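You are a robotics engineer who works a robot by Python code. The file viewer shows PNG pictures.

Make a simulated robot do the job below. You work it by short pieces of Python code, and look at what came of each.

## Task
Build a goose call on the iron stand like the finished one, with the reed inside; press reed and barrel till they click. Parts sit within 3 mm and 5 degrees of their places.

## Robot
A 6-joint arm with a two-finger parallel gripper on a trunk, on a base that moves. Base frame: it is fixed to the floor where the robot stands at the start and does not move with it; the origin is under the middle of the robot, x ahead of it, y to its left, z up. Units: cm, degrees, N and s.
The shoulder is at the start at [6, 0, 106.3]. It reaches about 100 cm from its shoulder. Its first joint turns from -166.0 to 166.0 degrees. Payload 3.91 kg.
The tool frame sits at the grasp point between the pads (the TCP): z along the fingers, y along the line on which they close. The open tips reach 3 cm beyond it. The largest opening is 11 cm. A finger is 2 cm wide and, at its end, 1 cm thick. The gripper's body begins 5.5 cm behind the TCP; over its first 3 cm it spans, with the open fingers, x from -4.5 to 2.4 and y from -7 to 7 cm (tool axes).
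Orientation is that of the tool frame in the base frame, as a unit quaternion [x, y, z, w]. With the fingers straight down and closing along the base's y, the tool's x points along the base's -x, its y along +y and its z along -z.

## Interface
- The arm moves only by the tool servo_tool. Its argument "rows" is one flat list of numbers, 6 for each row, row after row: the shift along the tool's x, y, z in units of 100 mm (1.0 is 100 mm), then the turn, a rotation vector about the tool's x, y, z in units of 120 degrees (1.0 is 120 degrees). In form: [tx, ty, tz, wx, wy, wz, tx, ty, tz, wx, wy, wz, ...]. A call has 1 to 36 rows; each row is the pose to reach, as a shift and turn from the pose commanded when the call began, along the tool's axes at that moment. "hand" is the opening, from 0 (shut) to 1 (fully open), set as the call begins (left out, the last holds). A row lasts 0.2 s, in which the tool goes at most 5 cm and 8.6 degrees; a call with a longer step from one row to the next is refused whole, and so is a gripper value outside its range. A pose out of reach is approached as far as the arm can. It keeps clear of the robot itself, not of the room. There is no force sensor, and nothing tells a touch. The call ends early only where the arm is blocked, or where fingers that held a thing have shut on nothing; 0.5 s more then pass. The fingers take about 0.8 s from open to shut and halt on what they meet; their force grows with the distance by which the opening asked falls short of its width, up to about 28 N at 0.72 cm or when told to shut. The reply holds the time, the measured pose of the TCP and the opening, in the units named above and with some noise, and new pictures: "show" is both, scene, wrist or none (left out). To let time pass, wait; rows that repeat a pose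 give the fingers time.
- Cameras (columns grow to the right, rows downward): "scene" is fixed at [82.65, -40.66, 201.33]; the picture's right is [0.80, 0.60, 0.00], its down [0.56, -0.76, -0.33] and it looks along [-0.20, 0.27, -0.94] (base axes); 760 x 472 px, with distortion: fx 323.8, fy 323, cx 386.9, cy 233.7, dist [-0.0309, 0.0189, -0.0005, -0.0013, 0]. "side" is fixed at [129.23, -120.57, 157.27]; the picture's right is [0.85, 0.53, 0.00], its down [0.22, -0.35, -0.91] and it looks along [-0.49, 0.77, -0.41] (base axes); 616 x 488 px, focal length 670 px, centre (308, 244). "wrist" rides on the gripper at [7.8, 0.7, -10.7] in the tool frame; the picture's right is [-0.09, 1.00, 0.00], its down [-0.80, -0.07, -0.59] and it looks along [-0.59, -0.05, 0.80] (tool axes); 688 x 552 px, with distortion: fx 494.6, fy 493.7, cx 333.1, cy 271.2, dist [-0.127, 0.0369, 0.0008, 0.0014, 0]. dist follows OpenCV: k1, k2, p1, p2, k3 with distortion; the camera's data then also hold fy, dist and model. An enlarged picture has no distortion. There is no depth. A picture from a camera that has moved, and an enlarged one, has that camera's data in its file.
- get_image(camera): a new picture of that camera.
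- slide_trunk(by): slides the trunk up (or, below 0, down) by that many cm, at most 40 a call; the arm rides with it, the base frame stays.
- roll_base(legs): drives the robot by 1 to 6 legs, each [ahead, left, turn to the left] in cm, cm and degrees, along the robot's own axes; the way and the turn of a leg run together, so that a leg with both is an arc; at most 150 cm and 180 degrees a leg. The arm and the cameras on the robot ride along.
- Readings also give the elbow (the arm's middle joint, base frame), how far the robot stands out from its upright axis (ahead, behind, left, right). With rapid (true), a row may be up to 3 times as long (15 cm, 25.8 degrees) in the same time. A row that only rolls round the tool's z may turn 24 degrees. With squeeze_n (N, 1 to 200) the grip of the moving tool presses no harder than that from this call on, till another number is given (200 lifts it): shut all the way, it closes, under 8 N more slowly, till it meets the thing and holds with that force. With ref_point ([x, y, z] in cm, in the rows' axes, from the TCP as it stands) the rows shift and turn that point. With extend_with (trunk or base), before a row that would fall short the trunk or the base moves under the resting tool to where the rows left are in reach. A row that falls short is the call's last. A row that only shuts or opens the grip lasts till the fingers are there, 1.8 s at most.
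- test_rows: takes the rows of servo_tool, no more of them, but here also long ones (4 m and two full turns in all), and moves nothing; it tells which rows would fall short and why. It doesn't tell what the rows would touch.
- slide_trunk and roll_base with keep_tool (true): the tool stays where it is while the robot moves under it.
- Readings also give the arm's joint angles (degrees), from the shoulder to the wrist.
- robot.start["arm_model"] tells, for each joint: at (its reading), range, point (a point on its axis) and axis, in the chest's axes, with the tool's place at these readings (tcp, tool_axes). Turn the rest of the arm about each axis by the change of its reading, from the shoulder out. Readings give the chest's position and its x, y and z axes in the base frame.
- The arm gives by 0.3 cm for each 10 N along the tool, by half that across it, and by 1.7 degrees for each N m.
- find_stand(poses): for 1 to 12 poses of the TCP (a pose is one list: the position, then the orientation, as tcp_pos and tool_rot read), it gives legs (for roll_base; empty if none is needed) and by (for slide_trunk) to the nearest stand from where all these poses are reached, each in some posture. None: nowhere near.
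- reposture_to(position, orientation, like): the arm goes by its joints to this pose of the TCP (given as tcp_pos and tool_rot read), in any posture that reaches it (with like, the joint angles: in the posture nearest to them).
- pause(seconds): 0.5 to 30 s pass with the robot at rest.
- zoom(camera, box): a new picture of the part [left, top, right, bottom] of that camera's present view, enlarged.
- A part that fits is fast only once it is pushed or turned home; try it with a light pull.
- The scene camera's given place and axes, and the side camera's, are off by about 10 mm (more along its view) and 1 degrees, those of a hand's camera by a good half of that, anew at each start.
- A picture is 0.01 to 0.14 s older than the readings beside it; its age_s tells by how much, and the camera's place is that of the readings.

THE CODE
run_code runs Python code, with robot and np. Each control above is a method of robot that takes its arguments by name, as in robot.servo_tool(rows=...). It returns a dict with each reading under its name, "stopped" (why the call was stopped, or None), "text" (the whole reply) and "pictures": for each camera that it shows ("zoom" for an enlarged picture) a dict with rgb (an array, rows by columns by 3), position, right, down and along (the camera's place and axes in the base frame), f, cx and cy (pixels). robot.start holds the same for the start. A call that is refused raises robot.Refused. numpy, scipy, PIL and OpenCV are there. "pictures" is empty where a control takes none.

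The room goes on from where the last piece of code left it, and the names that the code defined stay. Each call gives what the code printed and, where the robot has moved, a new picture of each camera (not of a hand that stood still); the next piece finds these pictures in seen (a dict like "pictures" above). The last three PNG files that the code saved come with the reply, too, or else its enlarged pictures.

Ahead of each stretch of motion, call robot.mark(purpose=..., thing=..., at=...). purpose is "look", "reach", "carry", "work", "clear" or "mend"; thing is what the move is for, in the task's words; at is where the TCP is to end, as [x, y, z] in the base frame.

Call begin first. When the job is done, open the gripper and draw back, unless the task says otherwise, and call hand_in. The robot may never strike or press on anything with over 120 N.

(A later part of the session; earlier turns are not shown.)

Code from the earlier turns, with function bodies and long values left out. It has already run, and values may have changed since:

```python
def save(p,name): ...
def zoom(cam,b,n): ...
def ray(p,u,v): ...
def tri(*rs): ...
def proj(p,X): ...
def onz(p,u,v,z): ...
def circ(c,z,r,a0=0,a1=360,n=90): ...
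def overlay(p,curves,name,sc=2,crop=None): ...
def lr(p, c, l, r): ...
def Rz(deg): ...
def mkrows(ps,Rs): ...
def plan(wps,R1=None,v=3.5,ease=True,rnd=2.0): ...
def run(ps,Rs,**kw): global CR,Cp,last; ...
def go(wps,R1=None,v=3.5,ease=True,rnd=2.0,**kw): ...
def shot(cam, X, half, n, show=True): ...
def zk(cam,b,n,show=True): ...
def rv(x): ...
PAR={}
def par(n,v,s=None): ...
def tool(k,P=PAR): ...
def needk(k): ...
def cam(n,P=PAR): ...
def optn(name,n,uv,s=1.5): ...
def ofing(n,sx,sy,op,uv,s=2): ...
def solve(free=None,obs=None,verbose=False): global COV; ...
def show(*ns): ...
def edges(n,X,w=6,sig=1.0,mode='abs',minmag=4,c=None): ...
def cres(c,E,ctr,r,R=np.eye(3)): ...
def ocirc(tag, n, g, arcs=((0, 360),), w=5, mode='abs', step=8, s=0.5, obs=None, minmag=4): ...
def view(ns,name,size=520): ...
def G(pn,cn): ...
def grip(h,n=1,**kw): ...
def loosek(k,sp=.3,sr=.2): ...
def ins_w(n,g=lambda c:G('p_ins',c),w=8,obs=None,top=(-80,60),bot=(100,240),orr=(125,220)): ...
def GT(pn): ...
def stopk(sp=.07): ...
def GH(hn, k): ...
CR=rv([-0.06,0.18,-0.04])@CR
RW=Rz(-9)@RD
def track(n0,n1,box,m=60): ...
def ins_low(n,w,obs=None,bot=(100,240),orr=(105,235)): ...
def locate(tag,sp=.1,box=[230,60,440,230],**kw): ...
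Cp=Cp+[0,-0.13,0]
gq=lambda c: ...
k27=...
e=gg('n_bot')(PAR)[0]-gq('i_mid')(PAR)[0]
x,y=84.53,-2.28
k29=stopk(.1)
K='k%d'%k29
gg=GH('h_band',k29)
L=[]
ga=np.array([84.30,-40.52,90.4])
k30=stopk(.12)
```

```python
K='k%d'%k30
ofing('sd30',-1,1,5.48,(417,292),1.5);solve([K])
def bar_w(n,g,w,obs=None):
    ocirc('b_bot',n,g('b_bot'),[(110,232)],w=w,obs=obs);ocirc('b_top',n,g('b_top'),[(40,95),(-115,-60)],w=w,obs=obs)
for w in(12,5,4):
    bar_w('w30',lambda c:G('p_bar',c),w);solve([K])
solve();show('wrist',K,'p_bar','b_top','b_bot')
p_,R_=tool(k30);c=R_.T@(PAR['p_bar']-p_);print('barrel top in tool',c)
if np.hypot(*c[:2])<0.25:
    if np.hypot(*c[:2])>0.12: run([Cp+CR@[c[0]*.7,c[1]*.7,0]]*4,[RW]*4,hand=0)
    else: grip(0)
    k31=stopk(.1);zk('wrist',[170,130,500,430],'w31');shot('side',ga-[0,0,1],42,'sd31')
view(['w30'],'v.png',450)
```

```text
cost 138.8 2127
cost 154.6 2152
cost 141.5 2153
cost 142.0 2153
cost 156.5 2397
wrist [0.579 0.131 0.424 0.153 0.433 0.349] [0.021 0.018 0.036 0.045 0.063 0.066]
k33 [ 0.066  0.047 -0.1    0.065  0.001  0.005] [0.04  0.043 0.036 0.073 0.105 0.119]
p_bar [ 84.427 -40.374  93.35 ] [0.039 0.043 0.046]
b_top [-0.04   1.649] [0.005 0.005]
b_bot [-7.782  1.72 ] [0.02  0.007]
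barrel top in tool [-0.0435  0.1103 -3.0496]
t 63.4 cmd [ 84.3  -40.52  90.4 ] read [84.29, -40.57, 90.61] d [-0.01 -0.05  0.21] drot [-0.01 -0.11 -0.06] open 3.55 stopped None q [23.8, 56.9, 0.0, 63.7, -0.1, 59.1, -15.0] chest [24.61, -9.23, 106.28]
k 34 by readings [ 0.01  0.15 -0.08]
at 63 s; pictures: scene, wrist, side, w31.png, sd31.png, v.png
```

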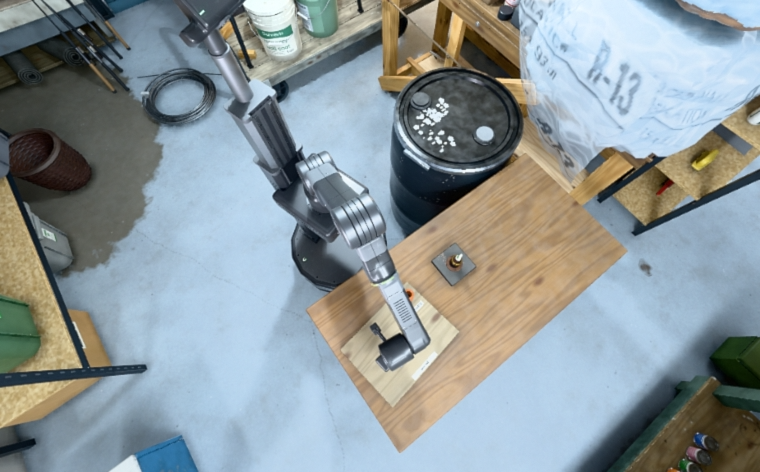

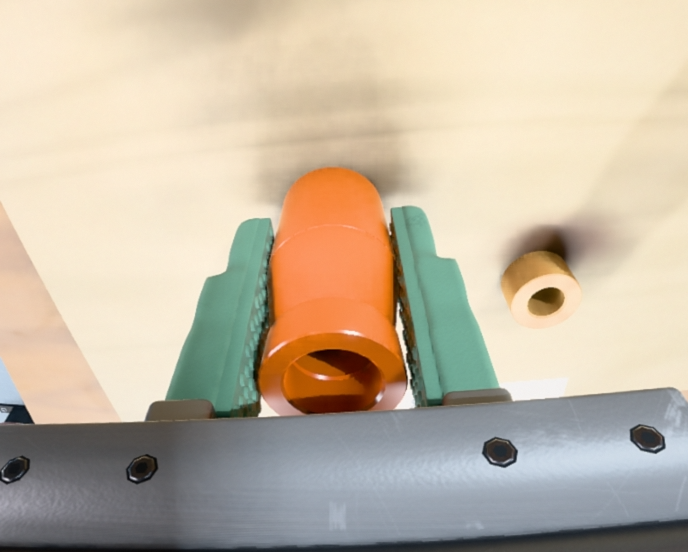

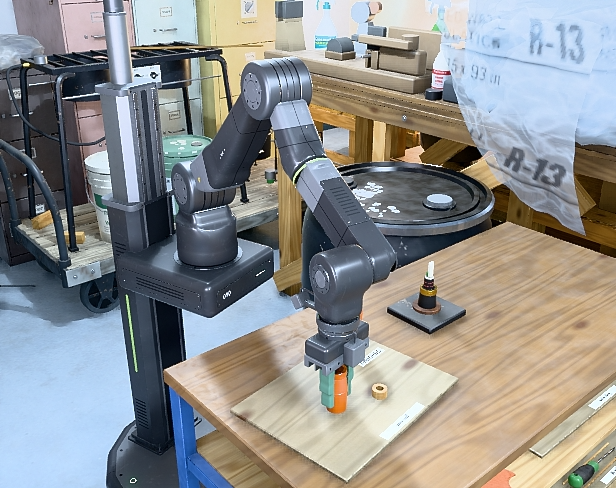

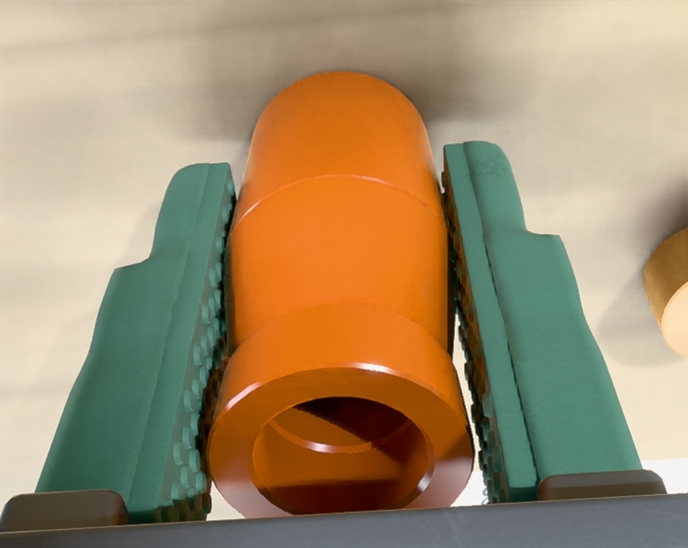

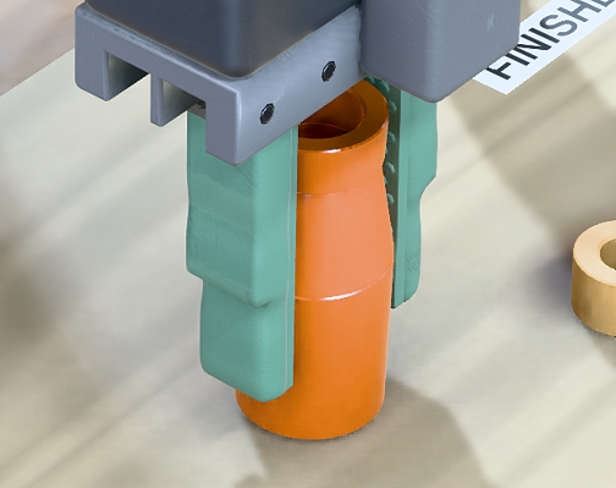

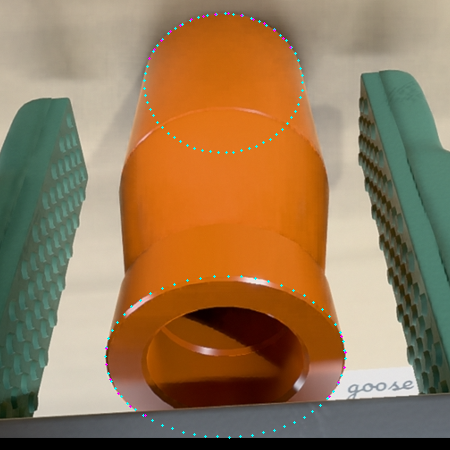

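```python
par('q3',PAR['q2']);gq=lambda c:G('q3',c)
for w in(5,4):
    ins_low('sd30s',w,bot=(-145,10),orr=(-135,0));ocirc('i_bot','sc30s',gq('i_bot'),[(190,350)],w=w);solve(['q3'])
show('q3','q2')
robot.mark(purpose="carry",thing="orange barrel over the reed onto the insert",at=[84.5,-2.25,96.1])
run([Cp+[0,0,d] for d in(0.5,1.6,3.0)],[RW]*3)
zk('wrist',[170,130,500,430],'w32',False);d,mx=track('w31','w32',[215,300,470,500]);print(d,mx)
if abs(d).max()<=4:
    go([[84.5,-38,99.5],[84.5,-8,103.8],[84.5,-2.24,103.8],[84.5,-2.24,102.4]],v=3.4,rnd=3)
    k33=stopk(.1);zk('wrist',[170,130,500,430],'w33c');zk('wrist',[230,40,440,210],'w33');shot('side',[84.5,-2.3,97],45,'sd33');print(track('w31','w33c',[215,300,470,500]))
```

```text
cost 142.2 2218
cost 142.3 2218
q3 [84.515 -2.25  93.47 ] [0.008 0.012 0.009]
q2 [84.502 -2.248 93.463] [0.]
t 64.4 cmd [ 84.3  -40.52  93.4 ] read [84.42, -40.55, 93.77] d [ 0.12 -0.03  0.37] drot [-0.01 -0.11 -0.06] open 3.55 stopped None q [23.9, 54.5, 0.0, 62.9, -0.1, 62.4, -15.1] chest [24.61, -9.23, 106.28]
[0 0] 0.9873915910720825
t 68.5 cmd [ 84.5   -2.24 102.4 ] read [84.56, -2.12, 102.82] d [0.06 0.12 0.42] drot [-0.12 -0.11 -0.06] open 3.55 stopped None q [-14.5, 39.0, 0.0, 75.3, -0.3, 65.6, 23.4] chest [24.62, -9.08, 106.24]
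k 36 by readings [0.04 0.24 0.12]
(array([0, 0]), 0.7473568916320801)
at 69 s; pictures: scene, wrist, side, w33c.png, w33.png, sd33.png
```

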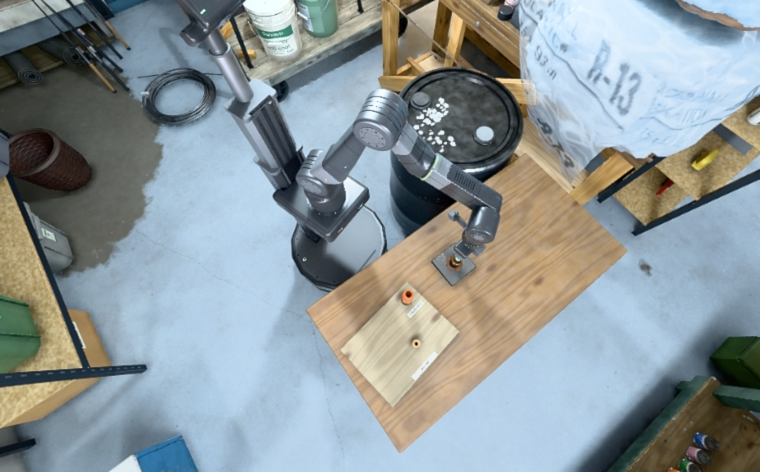

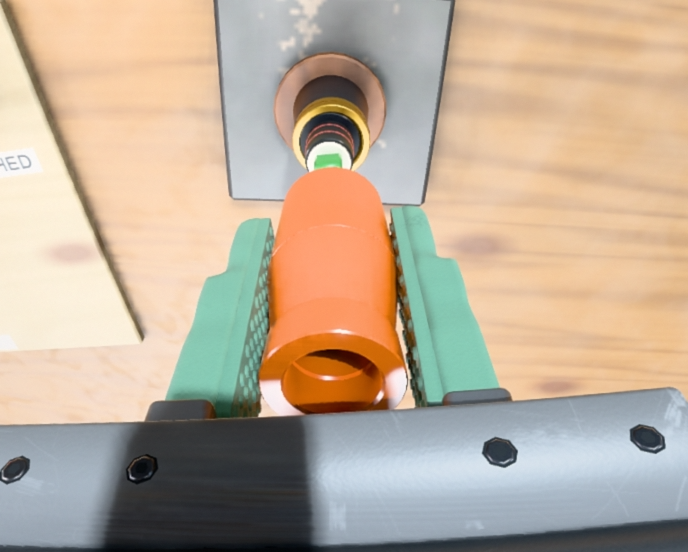

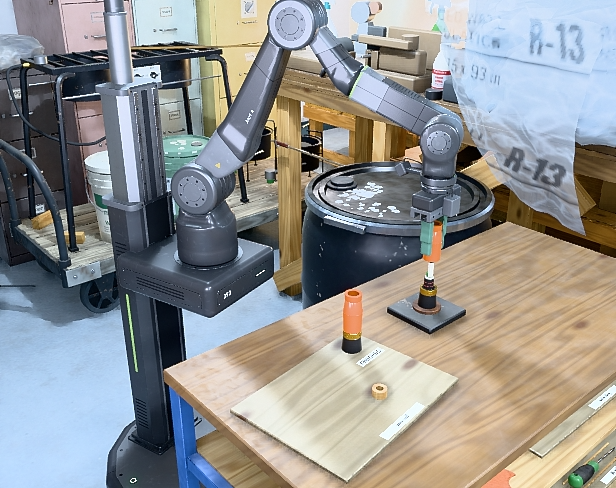

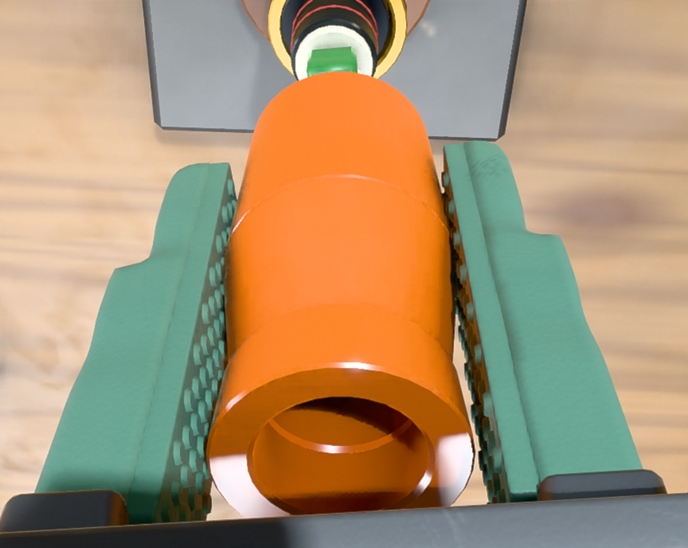

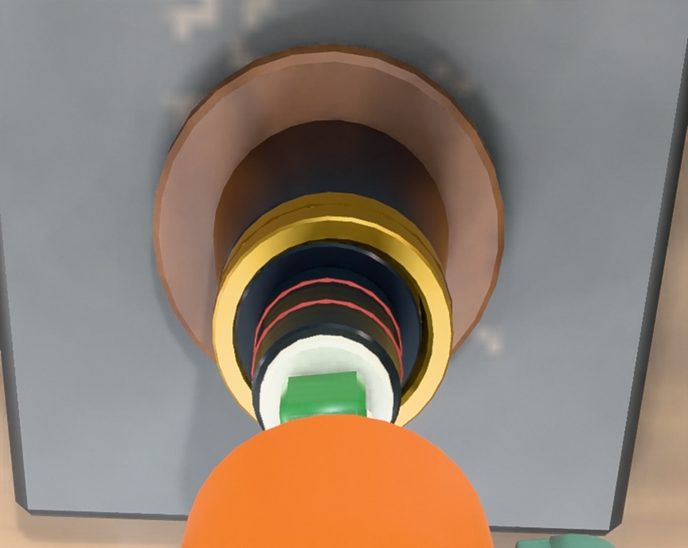

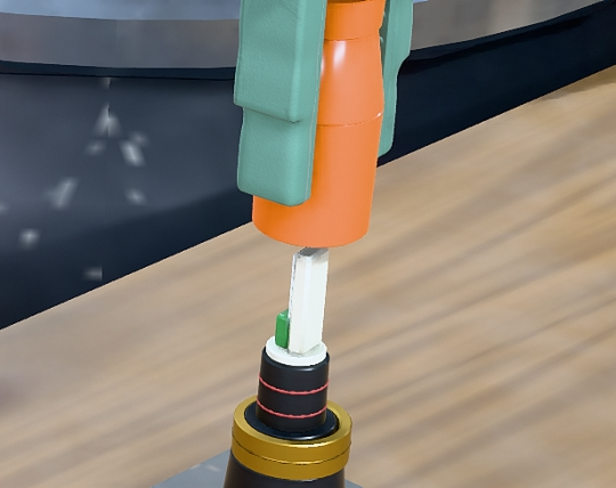

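```python
K='k%d'%k33
par('h_bar',[0.0,0,-3.03,0,0],np.array([.1,.05,.1,1,1]));gg=GH('h_bar',k33)
for w in(8,4):
    ins_low('w33',w,bot=(110,230),orr=(115,225));bar_w('w33c',gg,w);ocirc('b_bot','w33',gg('b_bot'),[(110,232)],w=w+2)
    ocirc('b_bot','sd33',gg('b_bot'),[(-145,15)],w=w*.8)
    solve(['h_bar',K])
show('h_bar',K);e=gg('b_bot')(PAR)[0]-PAR['q3'];print('barrel foot - insert top',e)
view(['w33c','w33','sd33'],'v.png',450)
```

```text
cost 209.9 2330
cost 157.0 2329
h_bar [ 0.099 -0.005 -3.033  0.097 -0.866] [0.033 0.006 0.018 0.058 0.21 ]
k36 [ 0.055  0.179  0.213 -0.134 -0.084  0.001] [0.014 0.014 0.021 0.067 0.054 0.12 ]
barrel foot - insert top [0.0625 0.1564 4.3943]
at 69 s; pictures: v.png
```

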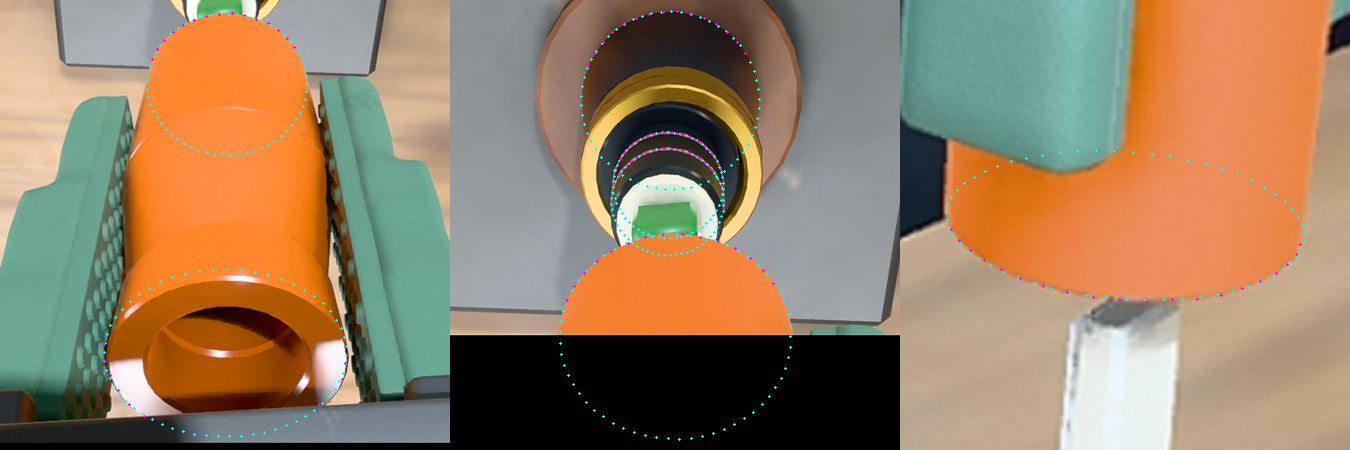

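```python
x,y=Cp[:2]-[0.05,0.14]
run([np.array([x,y,z]) for z in(102.2,101.7,101.0,100.2,99.4,98.85,98.6)],[RW]*7)
def loc_bar(tag):
    k=stopk(.1);K='k%d'%k;zk('wrist',[170,130,500,430],'w%sc'%tag,False);zk('wrist',[230,60,440,230],'w'+tag);shot('side',[84.5,-2.3,93],45,'sd'+tag)
    gg=GH('h_bar',k);L=[]
    for w in(9,4,4):
        ocirc('i_bot','w'+tag,gq('i_bot'),[(110,230)],w=w,obs=L);ocirc('b_bot','sd'+tag,gg('b_bot'),[(-145,15)],w=w*.7,obs=L);solve([K],obs=L)
    show(K);e=gg('b_bot')(PAR)[0]-PAR['q3'];print('barrel foot - insert top',e,'in hand',track('w33c','w%sc'%tag,[215,300,470,500]));return e
e=loc_bar('34')
```

```text
t 70.8 cmd [84.45 -2.38 98.6 ] read [84.44, -2.64, 98.7] d [-0.01 -0.26  0.1 ] drot [-0.12 -0.11 -0.06] open 3.55 stopped None q [-14.3, 41.9, 0.0, 77.9, -0.3, 60.1, 23.1] chest [24.63, -9.09, 106.24]
k 37 by readings [-0.03 -0.06 -0.15]
cost 1.4 41
cost 1.4 41
cost 1.4 41
k37 [-0.023 -0.    -0.064  0.014  0.    -0.   ] [0.016 0.021 0.013 0.109 0.091 0.12 ]
barrel foot - insert top [-0.0721 -0.1505  0.3174] in hand (array([0, 0]), 0.955529510974884)
at 71 s; pictures: scene, wrist, side, w34.png, sd34.png
```

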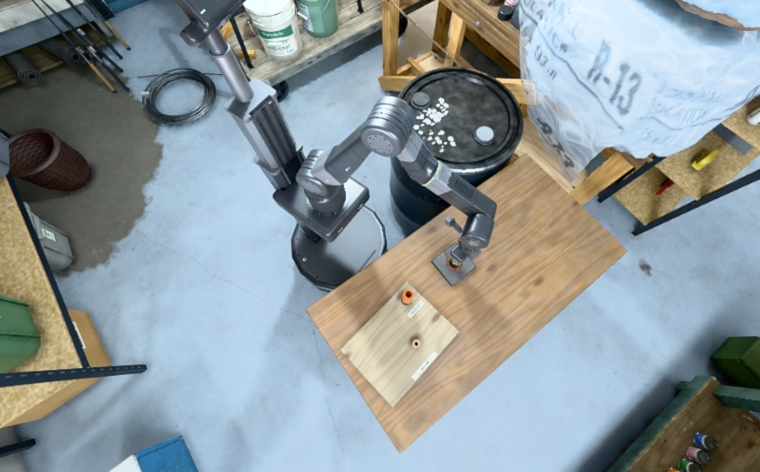

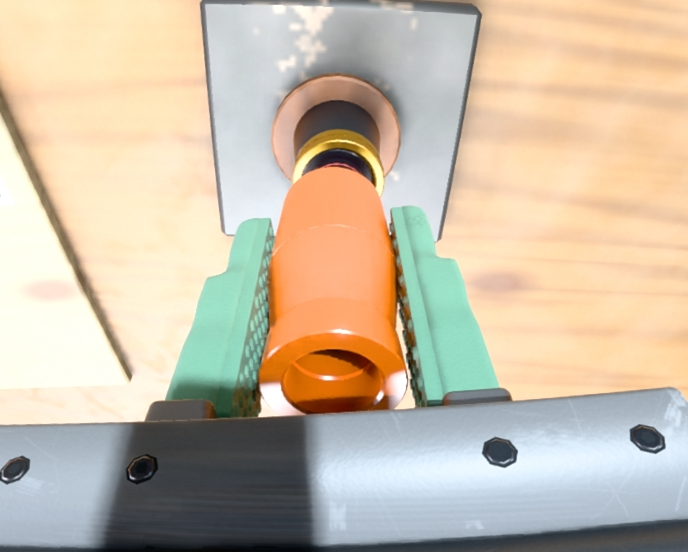

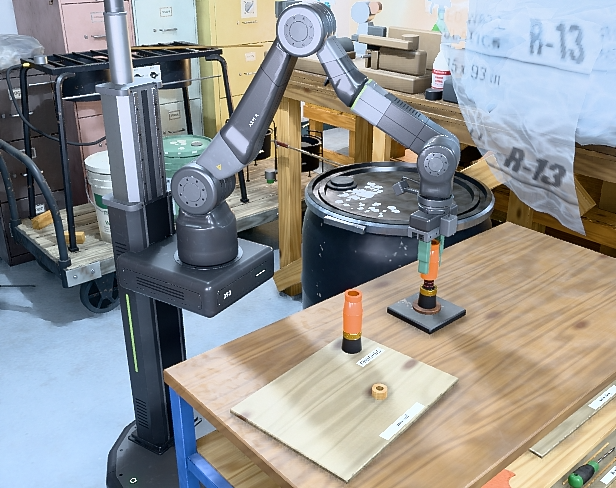

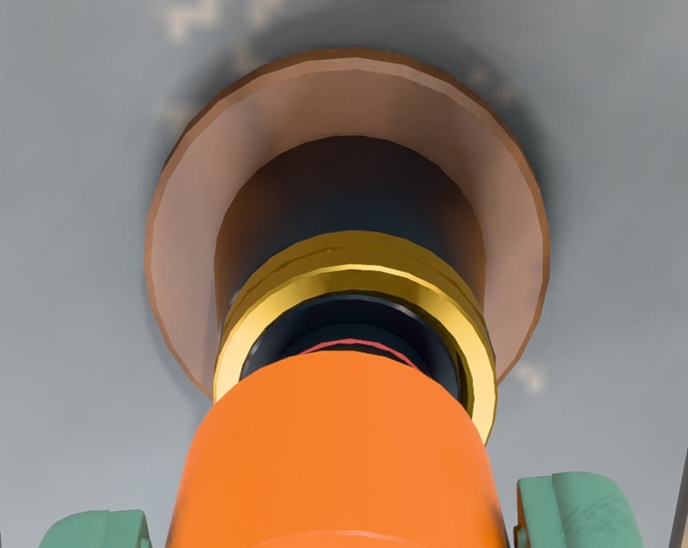

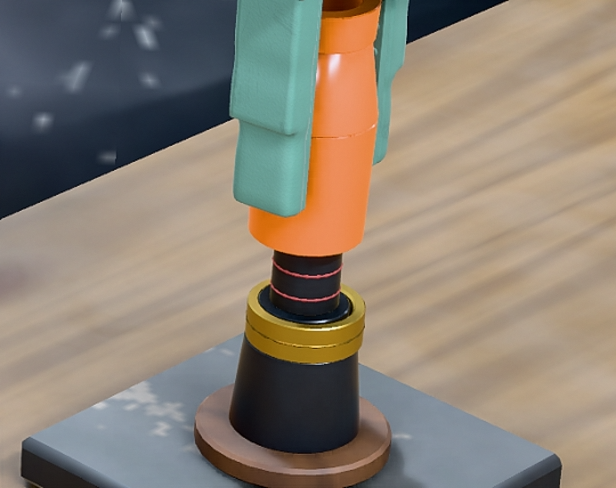

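```python
x,y=84.50,-2.27
run([np.array([x,y,z]) for z in(98.55,98.35,98.05,97.7,97.25,96.8,96.4,96.1)],[RW]*8)
e=loc_bar('35');print('gap to step',e[2]-PAR['i_mid'][0])
```

```text
t 72.7 cmd [84.5  -2.27 96.1 ] read [84.58, -2.42, 96.92] d [ 0.08 -0.15  0.82] drot [-0.13 -0.22  0.05] open 3.55 stopped None q [-14.3, 43.7, 0.0, 78.4, -0.3, 57.7, 23.2] chest [24.48, -9.07, 106.27]
k 38 by readings [0.05 0.01 0.55]
cost 37.0 27
cost 4.3 41
cost 4.3 41
k38 [ 0.022  0.018  0.605  0.028 -0.071 -0.   ] [0.015 0.018 0.011 0.112 0.1   0.12 ]
barrel foot - insert top [ 0.0283 -0.0208 -1.513 ] in hand (array([0, 1]), 0.9077296257019043)
gap to step 0.6555220023569821
at 73 s; pictures: scene, wrist, side, w35.png, sd35.png
```

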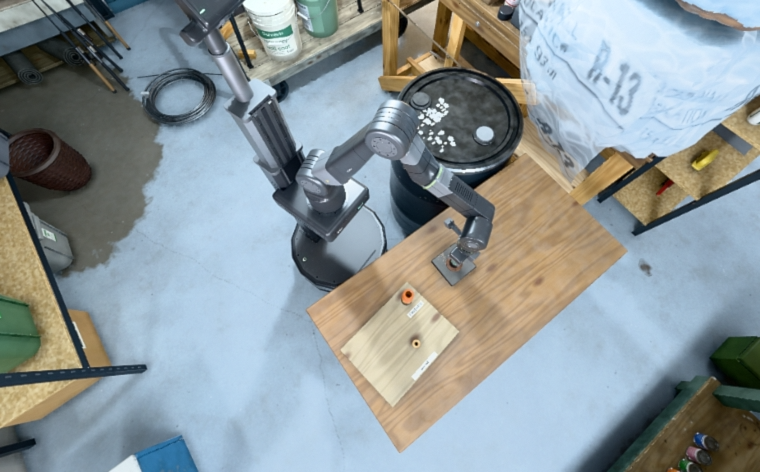

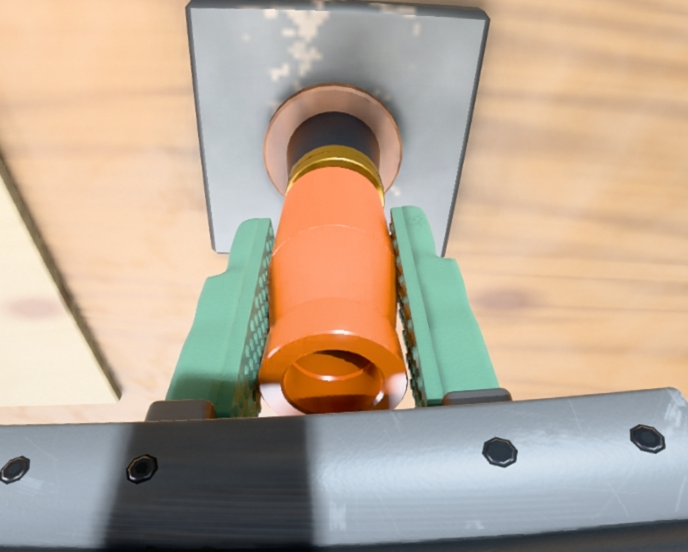

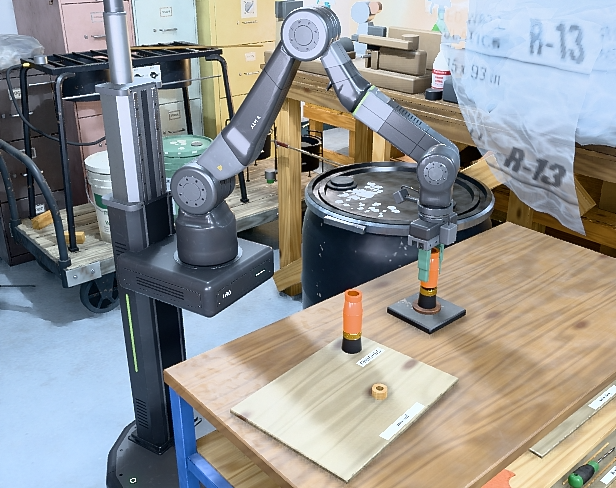

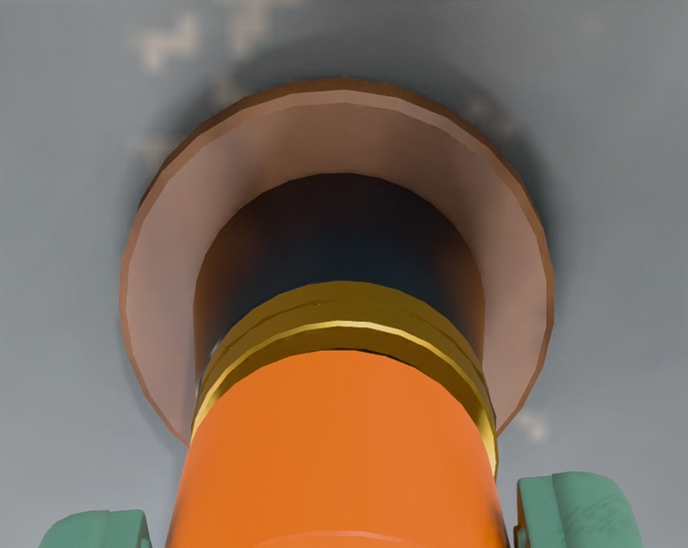

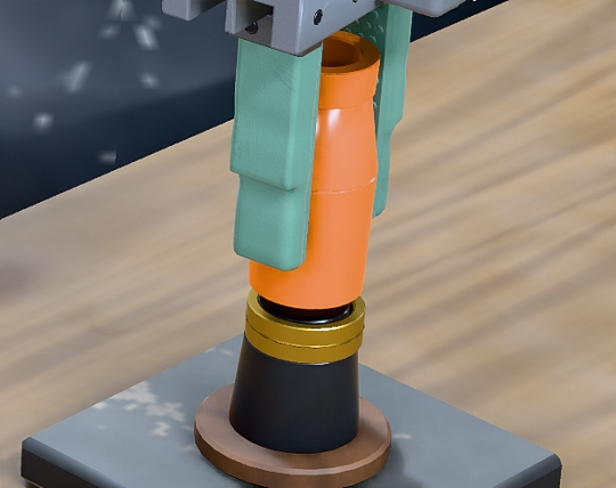

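```python
robot.mark(purpose="work",thing="barrel, pressed till it clicks",at=[84.5,-2.27,96.05])
run([np.array([x,y,z]) for z in(95.85,95.6,95.35,95.15)],[RW]*4)
e=loc_bar('36');print('gap to step',e[2]-PAR['i_mid'][0])
```

```text
t 73.8 cmd [84.5  -2.27 95.15] read [84.53, -2.41, 96.24] d [ 0.03 -0.14  1.09] drot [-0.15 -0.45 -0.06] open 3.55 stopped None q [-14.3, 44.2, 0.0, 78.7, -0.4, 56.7, 23.2] chest [24.45, -9.0, 106.27]
k 39 by readings [-0.03 -0.04  0.76]
few edges i_bot w36
cost 29.0 17
few edges i_bot w36
cost 13.2 13
few edges i_bot w36
cost 10.2 16
k39 [ 0.026 -0.101  0.367 -0.005  0.007  0.   ] [0.038 0.083 0.048 0.12  0.12  0.12 ]
barrel foot - insert top [ 0.0258 -0.1431 -2.7018] in hand (array([0, 4]), 0.8304386138916016)
gap to step -0.5333185790112718
at 74 s; pictures: scene, wrist, side, w36.png, sd36.png
```

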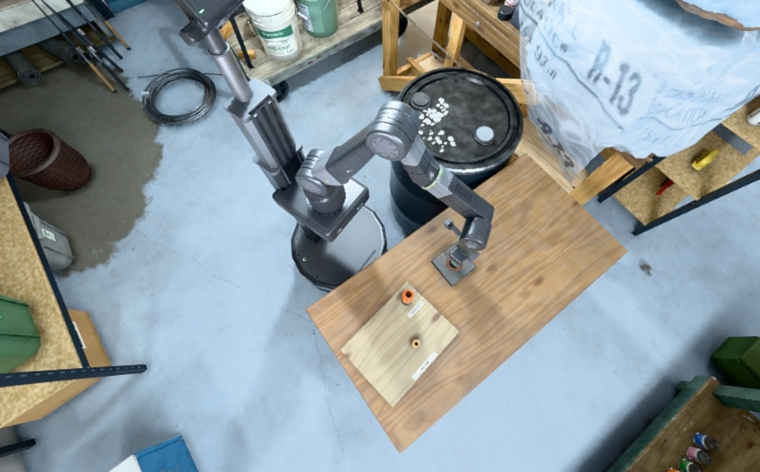

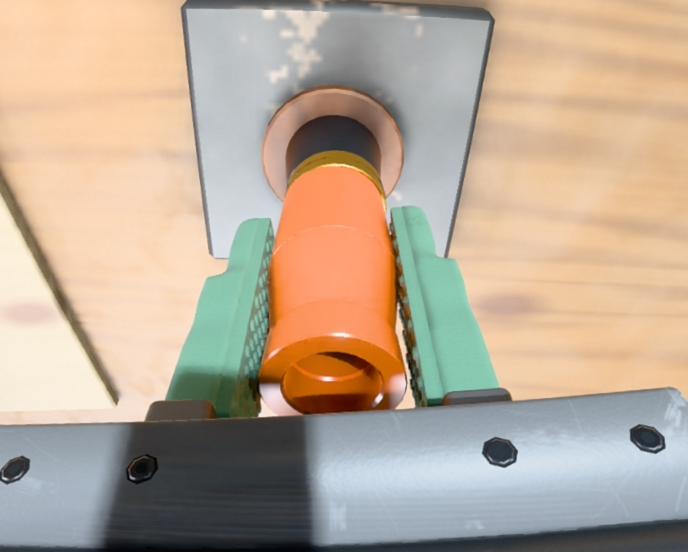

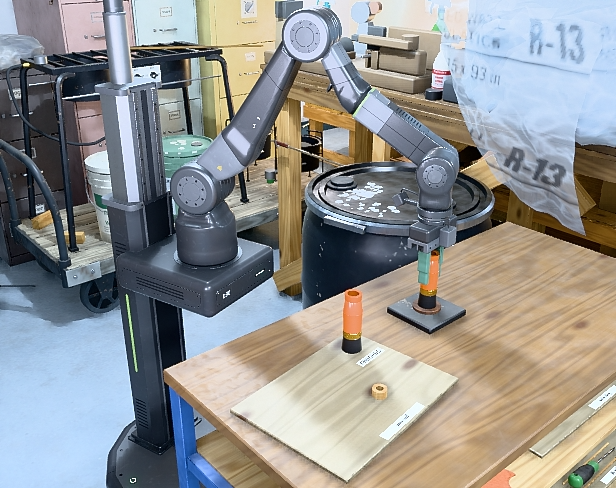

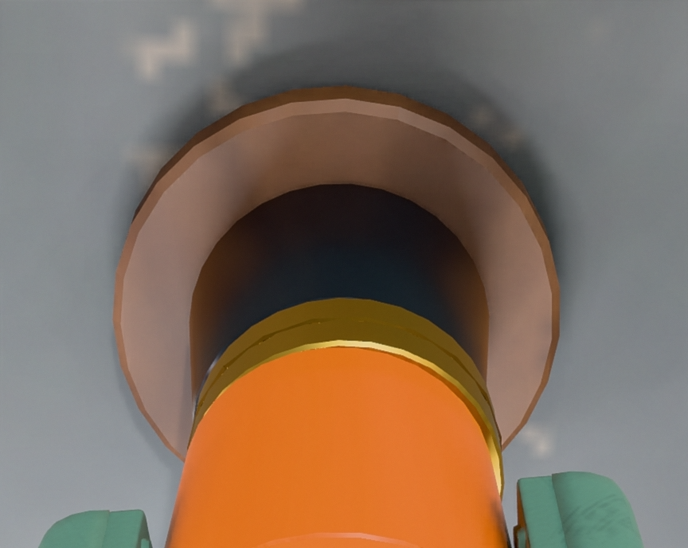

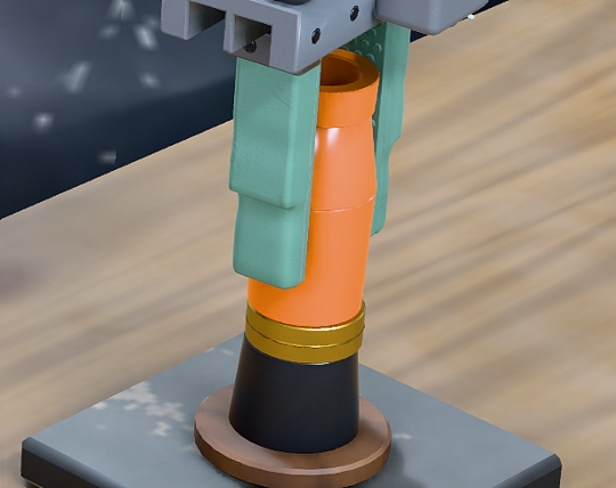

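```python
robot.mark(purpose="work",thing="barrel, light pull to check the fit",at=[84.5,-2.27,96.55])
run([np.array([x,y,z]) for z in(95.7,96.2,96.55)],[RW]*3)
zk('wrist',[230,60,440,230],'w37');shot('side',[84.5,-2.3,93],45,'sd37')
print('finger',track('sd36','sd37',[232,120,310,290]),'insert and band',track('sd36','sd37',[245,320,362,400]),'stand',track('sd36','sd37',[40,380,200,480]))
```

```text
t 74.7 cmd [84.5  -2.27 96.55] read [84.55, -2.28, 96.76] d [ 0.05 -0.01  0.21] drot [-0.47 -0.08 -0.06] open 3.55 stopped None q [-14.5, 43.8, 0.0, 78.5, -0.6, 57.7, 23.6] chest [24.65, -9.09, 106.17]
finger (array([  2, -13]), 0.887366533279419) insert and band (array([  1, -12]), 0.987764835357666) stand (array([0, 0]), 0.9987754225730896)
at 75 s; pictures: scene, wrist, side, w37.png, sd37.png
```

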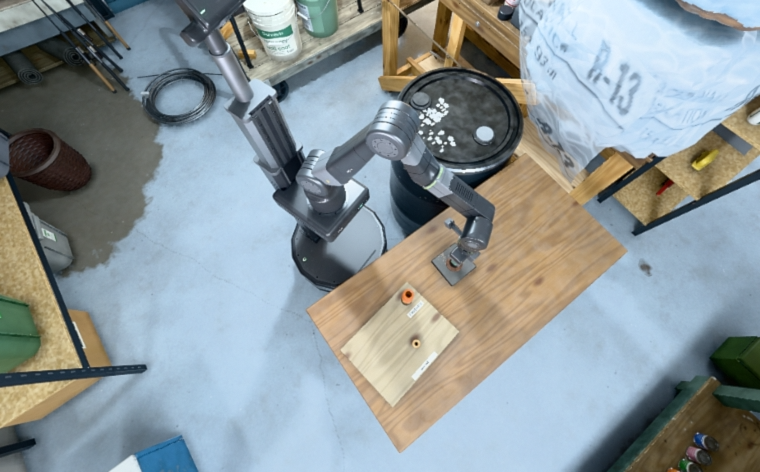

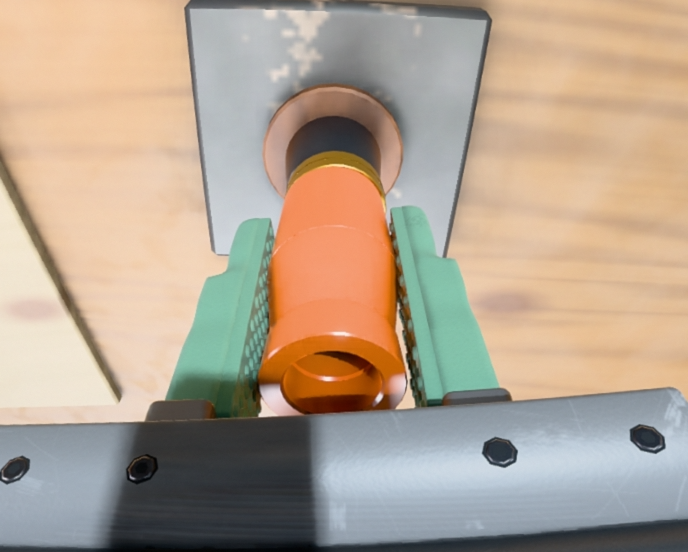

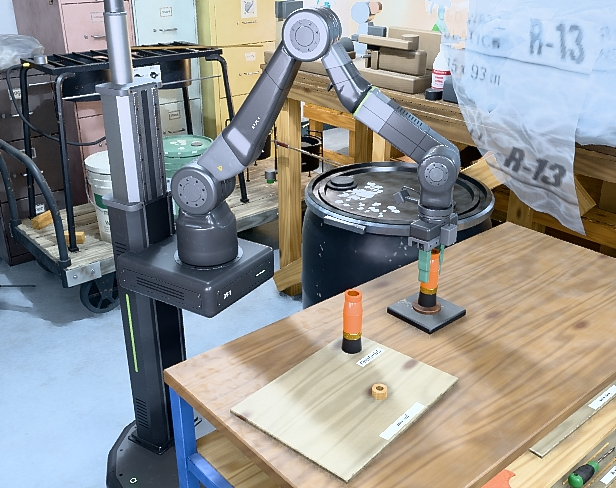

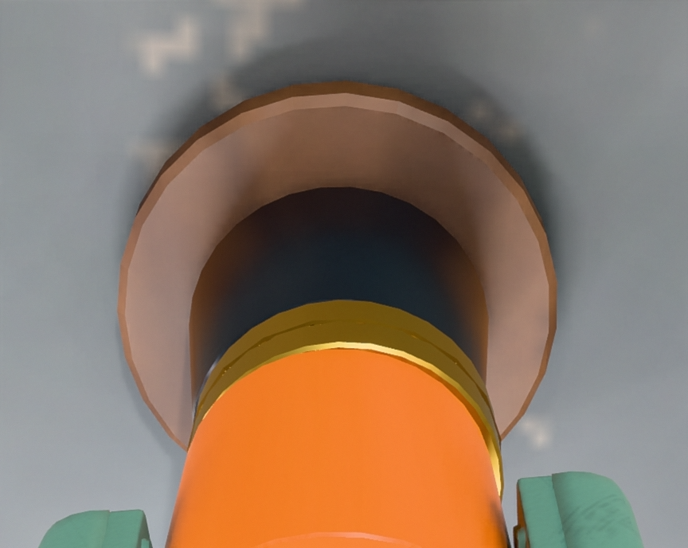

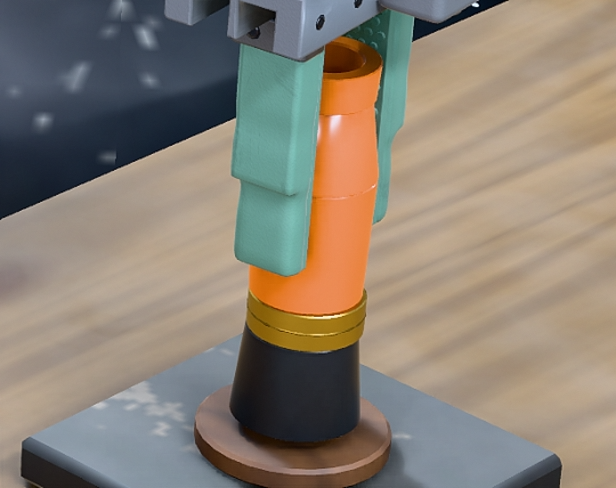

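```python
robot.mark(purpose="work",thing="goose call, back down on the stand",at=[84.49,-2.3,96.0])
run([np.array([84.49,-2.30,z]) for z in(96.2,95.93)],[RW]*2)
robot.mark(purpose="clear",thing="finished goose call",at=[77,0,111])
grip(0.7)
go([[84.49,-2.3,106],[77,0,111]],v=3.5,rnd=2.5,hand=1.0)
shot('side',[84.5,-2.3,93],48,'sdF');shot('scene',[84.5,-2.3,93],32,'scF');zk('side',[280,230,480,420],'sdG');
```

```text
t 75.3 cmd [84.49 -2.3  95.93] read [84.46, -2.3, 96.41] d [-0.03  0.    0.48] drot [-0.35 -0.09 -0.18] open 3.52 stopped None q [-14.4, 44.2, 0.0, 78.5, -0.4, 57.3, 23.4] chest [24.62, -9.09, 106.19]
t 76.2 cmd [84.49 -2.3  95.93] read [84.53, -2.31, 96.3] d [ 0.04 -0.01  0.37] drot [-0.25 -0.21 -0.06] open 7.73 stopped None q [-14.4, 44.1, 0.0, 78.8, -0.3, 56.8, 23.4] chest [24.65, -9.06, 106.18]
t 78.3 cmd [ 77.   0. 111.] read [77.1, 0.12, 111.11] d [0.1  0.12 0.11] drot [-0.25 -0.21 -0.06] open 10.99 stopped None q [-19.4, 25.3, 0.0, 81.9, -0.3, 72.5, 28.3] chest [24.66, -9.02, 106.2]
at 78 s; pictures: scene, wrist, side, sdF.png, scF.png, sdG.png
```

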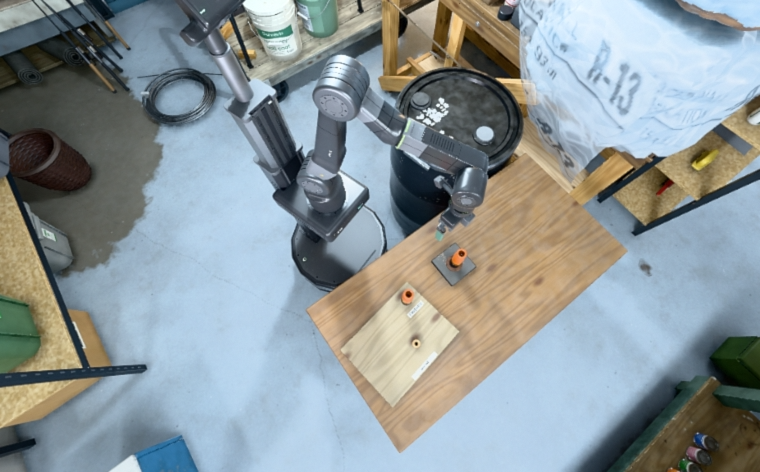

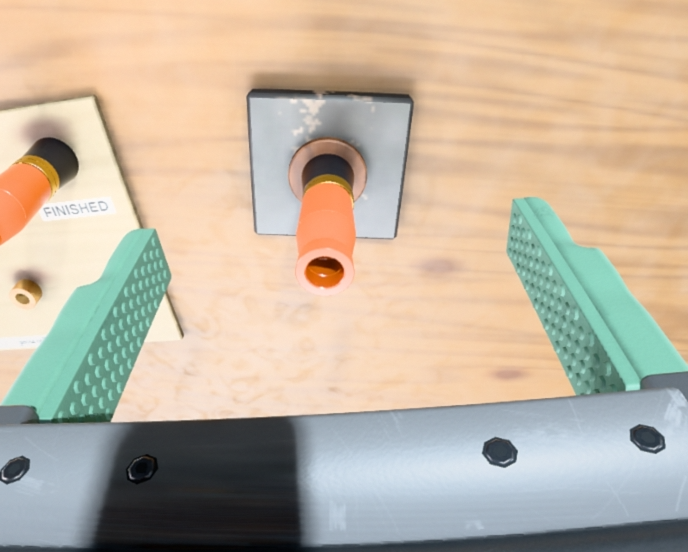

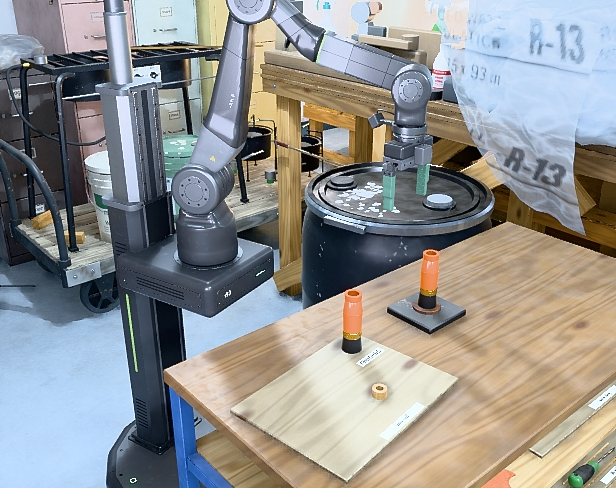

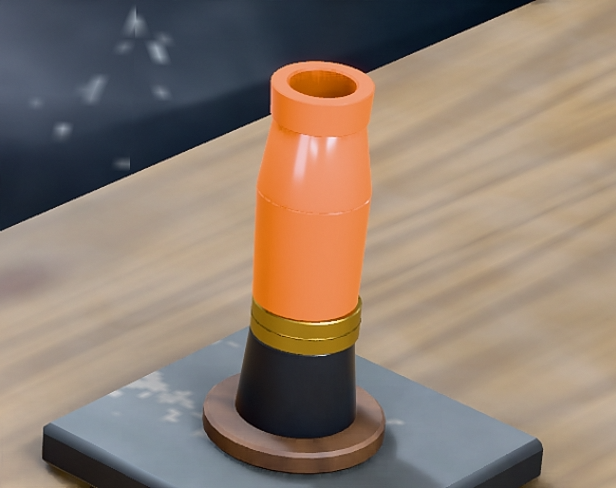

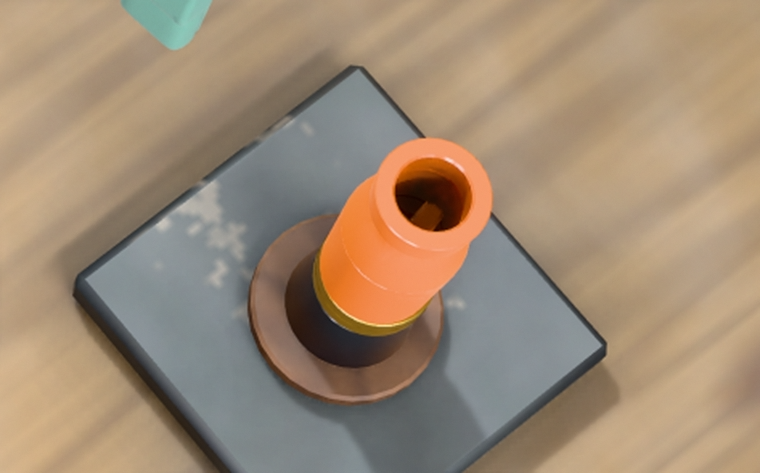

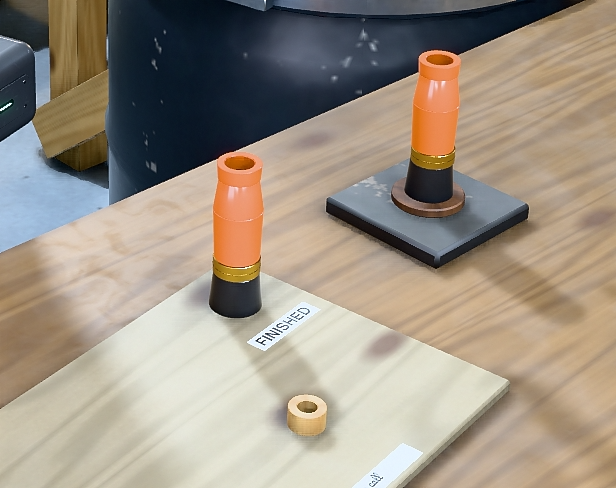

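```python
L=[]
par('e_top',[84.5,-2.25,99.1]);par('e_ins',PAR['q3']);par('f_top',PAR['p_fin']);par('f_ins',PAR['p_fin']-[0,0,5.6])
for w in(6,4):
    ocirc('a','sdF',G('e_top','b_top'),[(25,205)],w=w,obs=L);ocirc('a','scF',G('e_top','b_top'),[(10,170)],w=w,obs=L)
    ocirc('b','sdF',G('e_ins','i_bot'),[(-145,10)],w=w,obs=L);ocirc('b','scF',G('e_ins','i_bot'),[(190,350)],w=w,obs=L)
    ocirc('a','s5',G('f_top','b_top'),[(25,205)],w=w,obs=L);ocirc('a','c4',G('f_top','b_top'),[(40,170)],w=w,obs=L)
    ocirc('b','s5',G('f_ins','i_bot'),[(-145,10)],w=w,obs=L);ocirc('b','c4',G('f_ins','i_bot'),[(210,360)],w=w,obs=L)
    solve(['e_top','e_ins','f_top','f_ins'],obs=L)
for a,b in(('e_top','e_ins'),('f_top','f_ins')):
    foot=PAR[b]+[0,0,PAR['i_bot'][0]];d=PAR[a]-foot;print(a,'foot',foot.round(2),'height',d[2].round(2),'lean deg',np.degrees(np.hypot(*d[:2])/d[2]).round(2))
print('pin',PAR['p_pin'].round(2),'disc z',(PAR['p_pin'][2]+PAR['s_disc'][0]).round(2))
```

```text
cost 5.9 155
cost 5.7 155
e_top foot [84.53 -2.27 87.1 ] height 12.07 lean deg 0.03
f_top foot [ 77.98 -23.28  85.57] height 12.08 lean deg 0.05
pin [84.51 -2.28 90.04] disc z 87.01
at 78 s; pictures: none, as the robot has not moved
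```

Request:
hand_in()

```text
Handed in.
```

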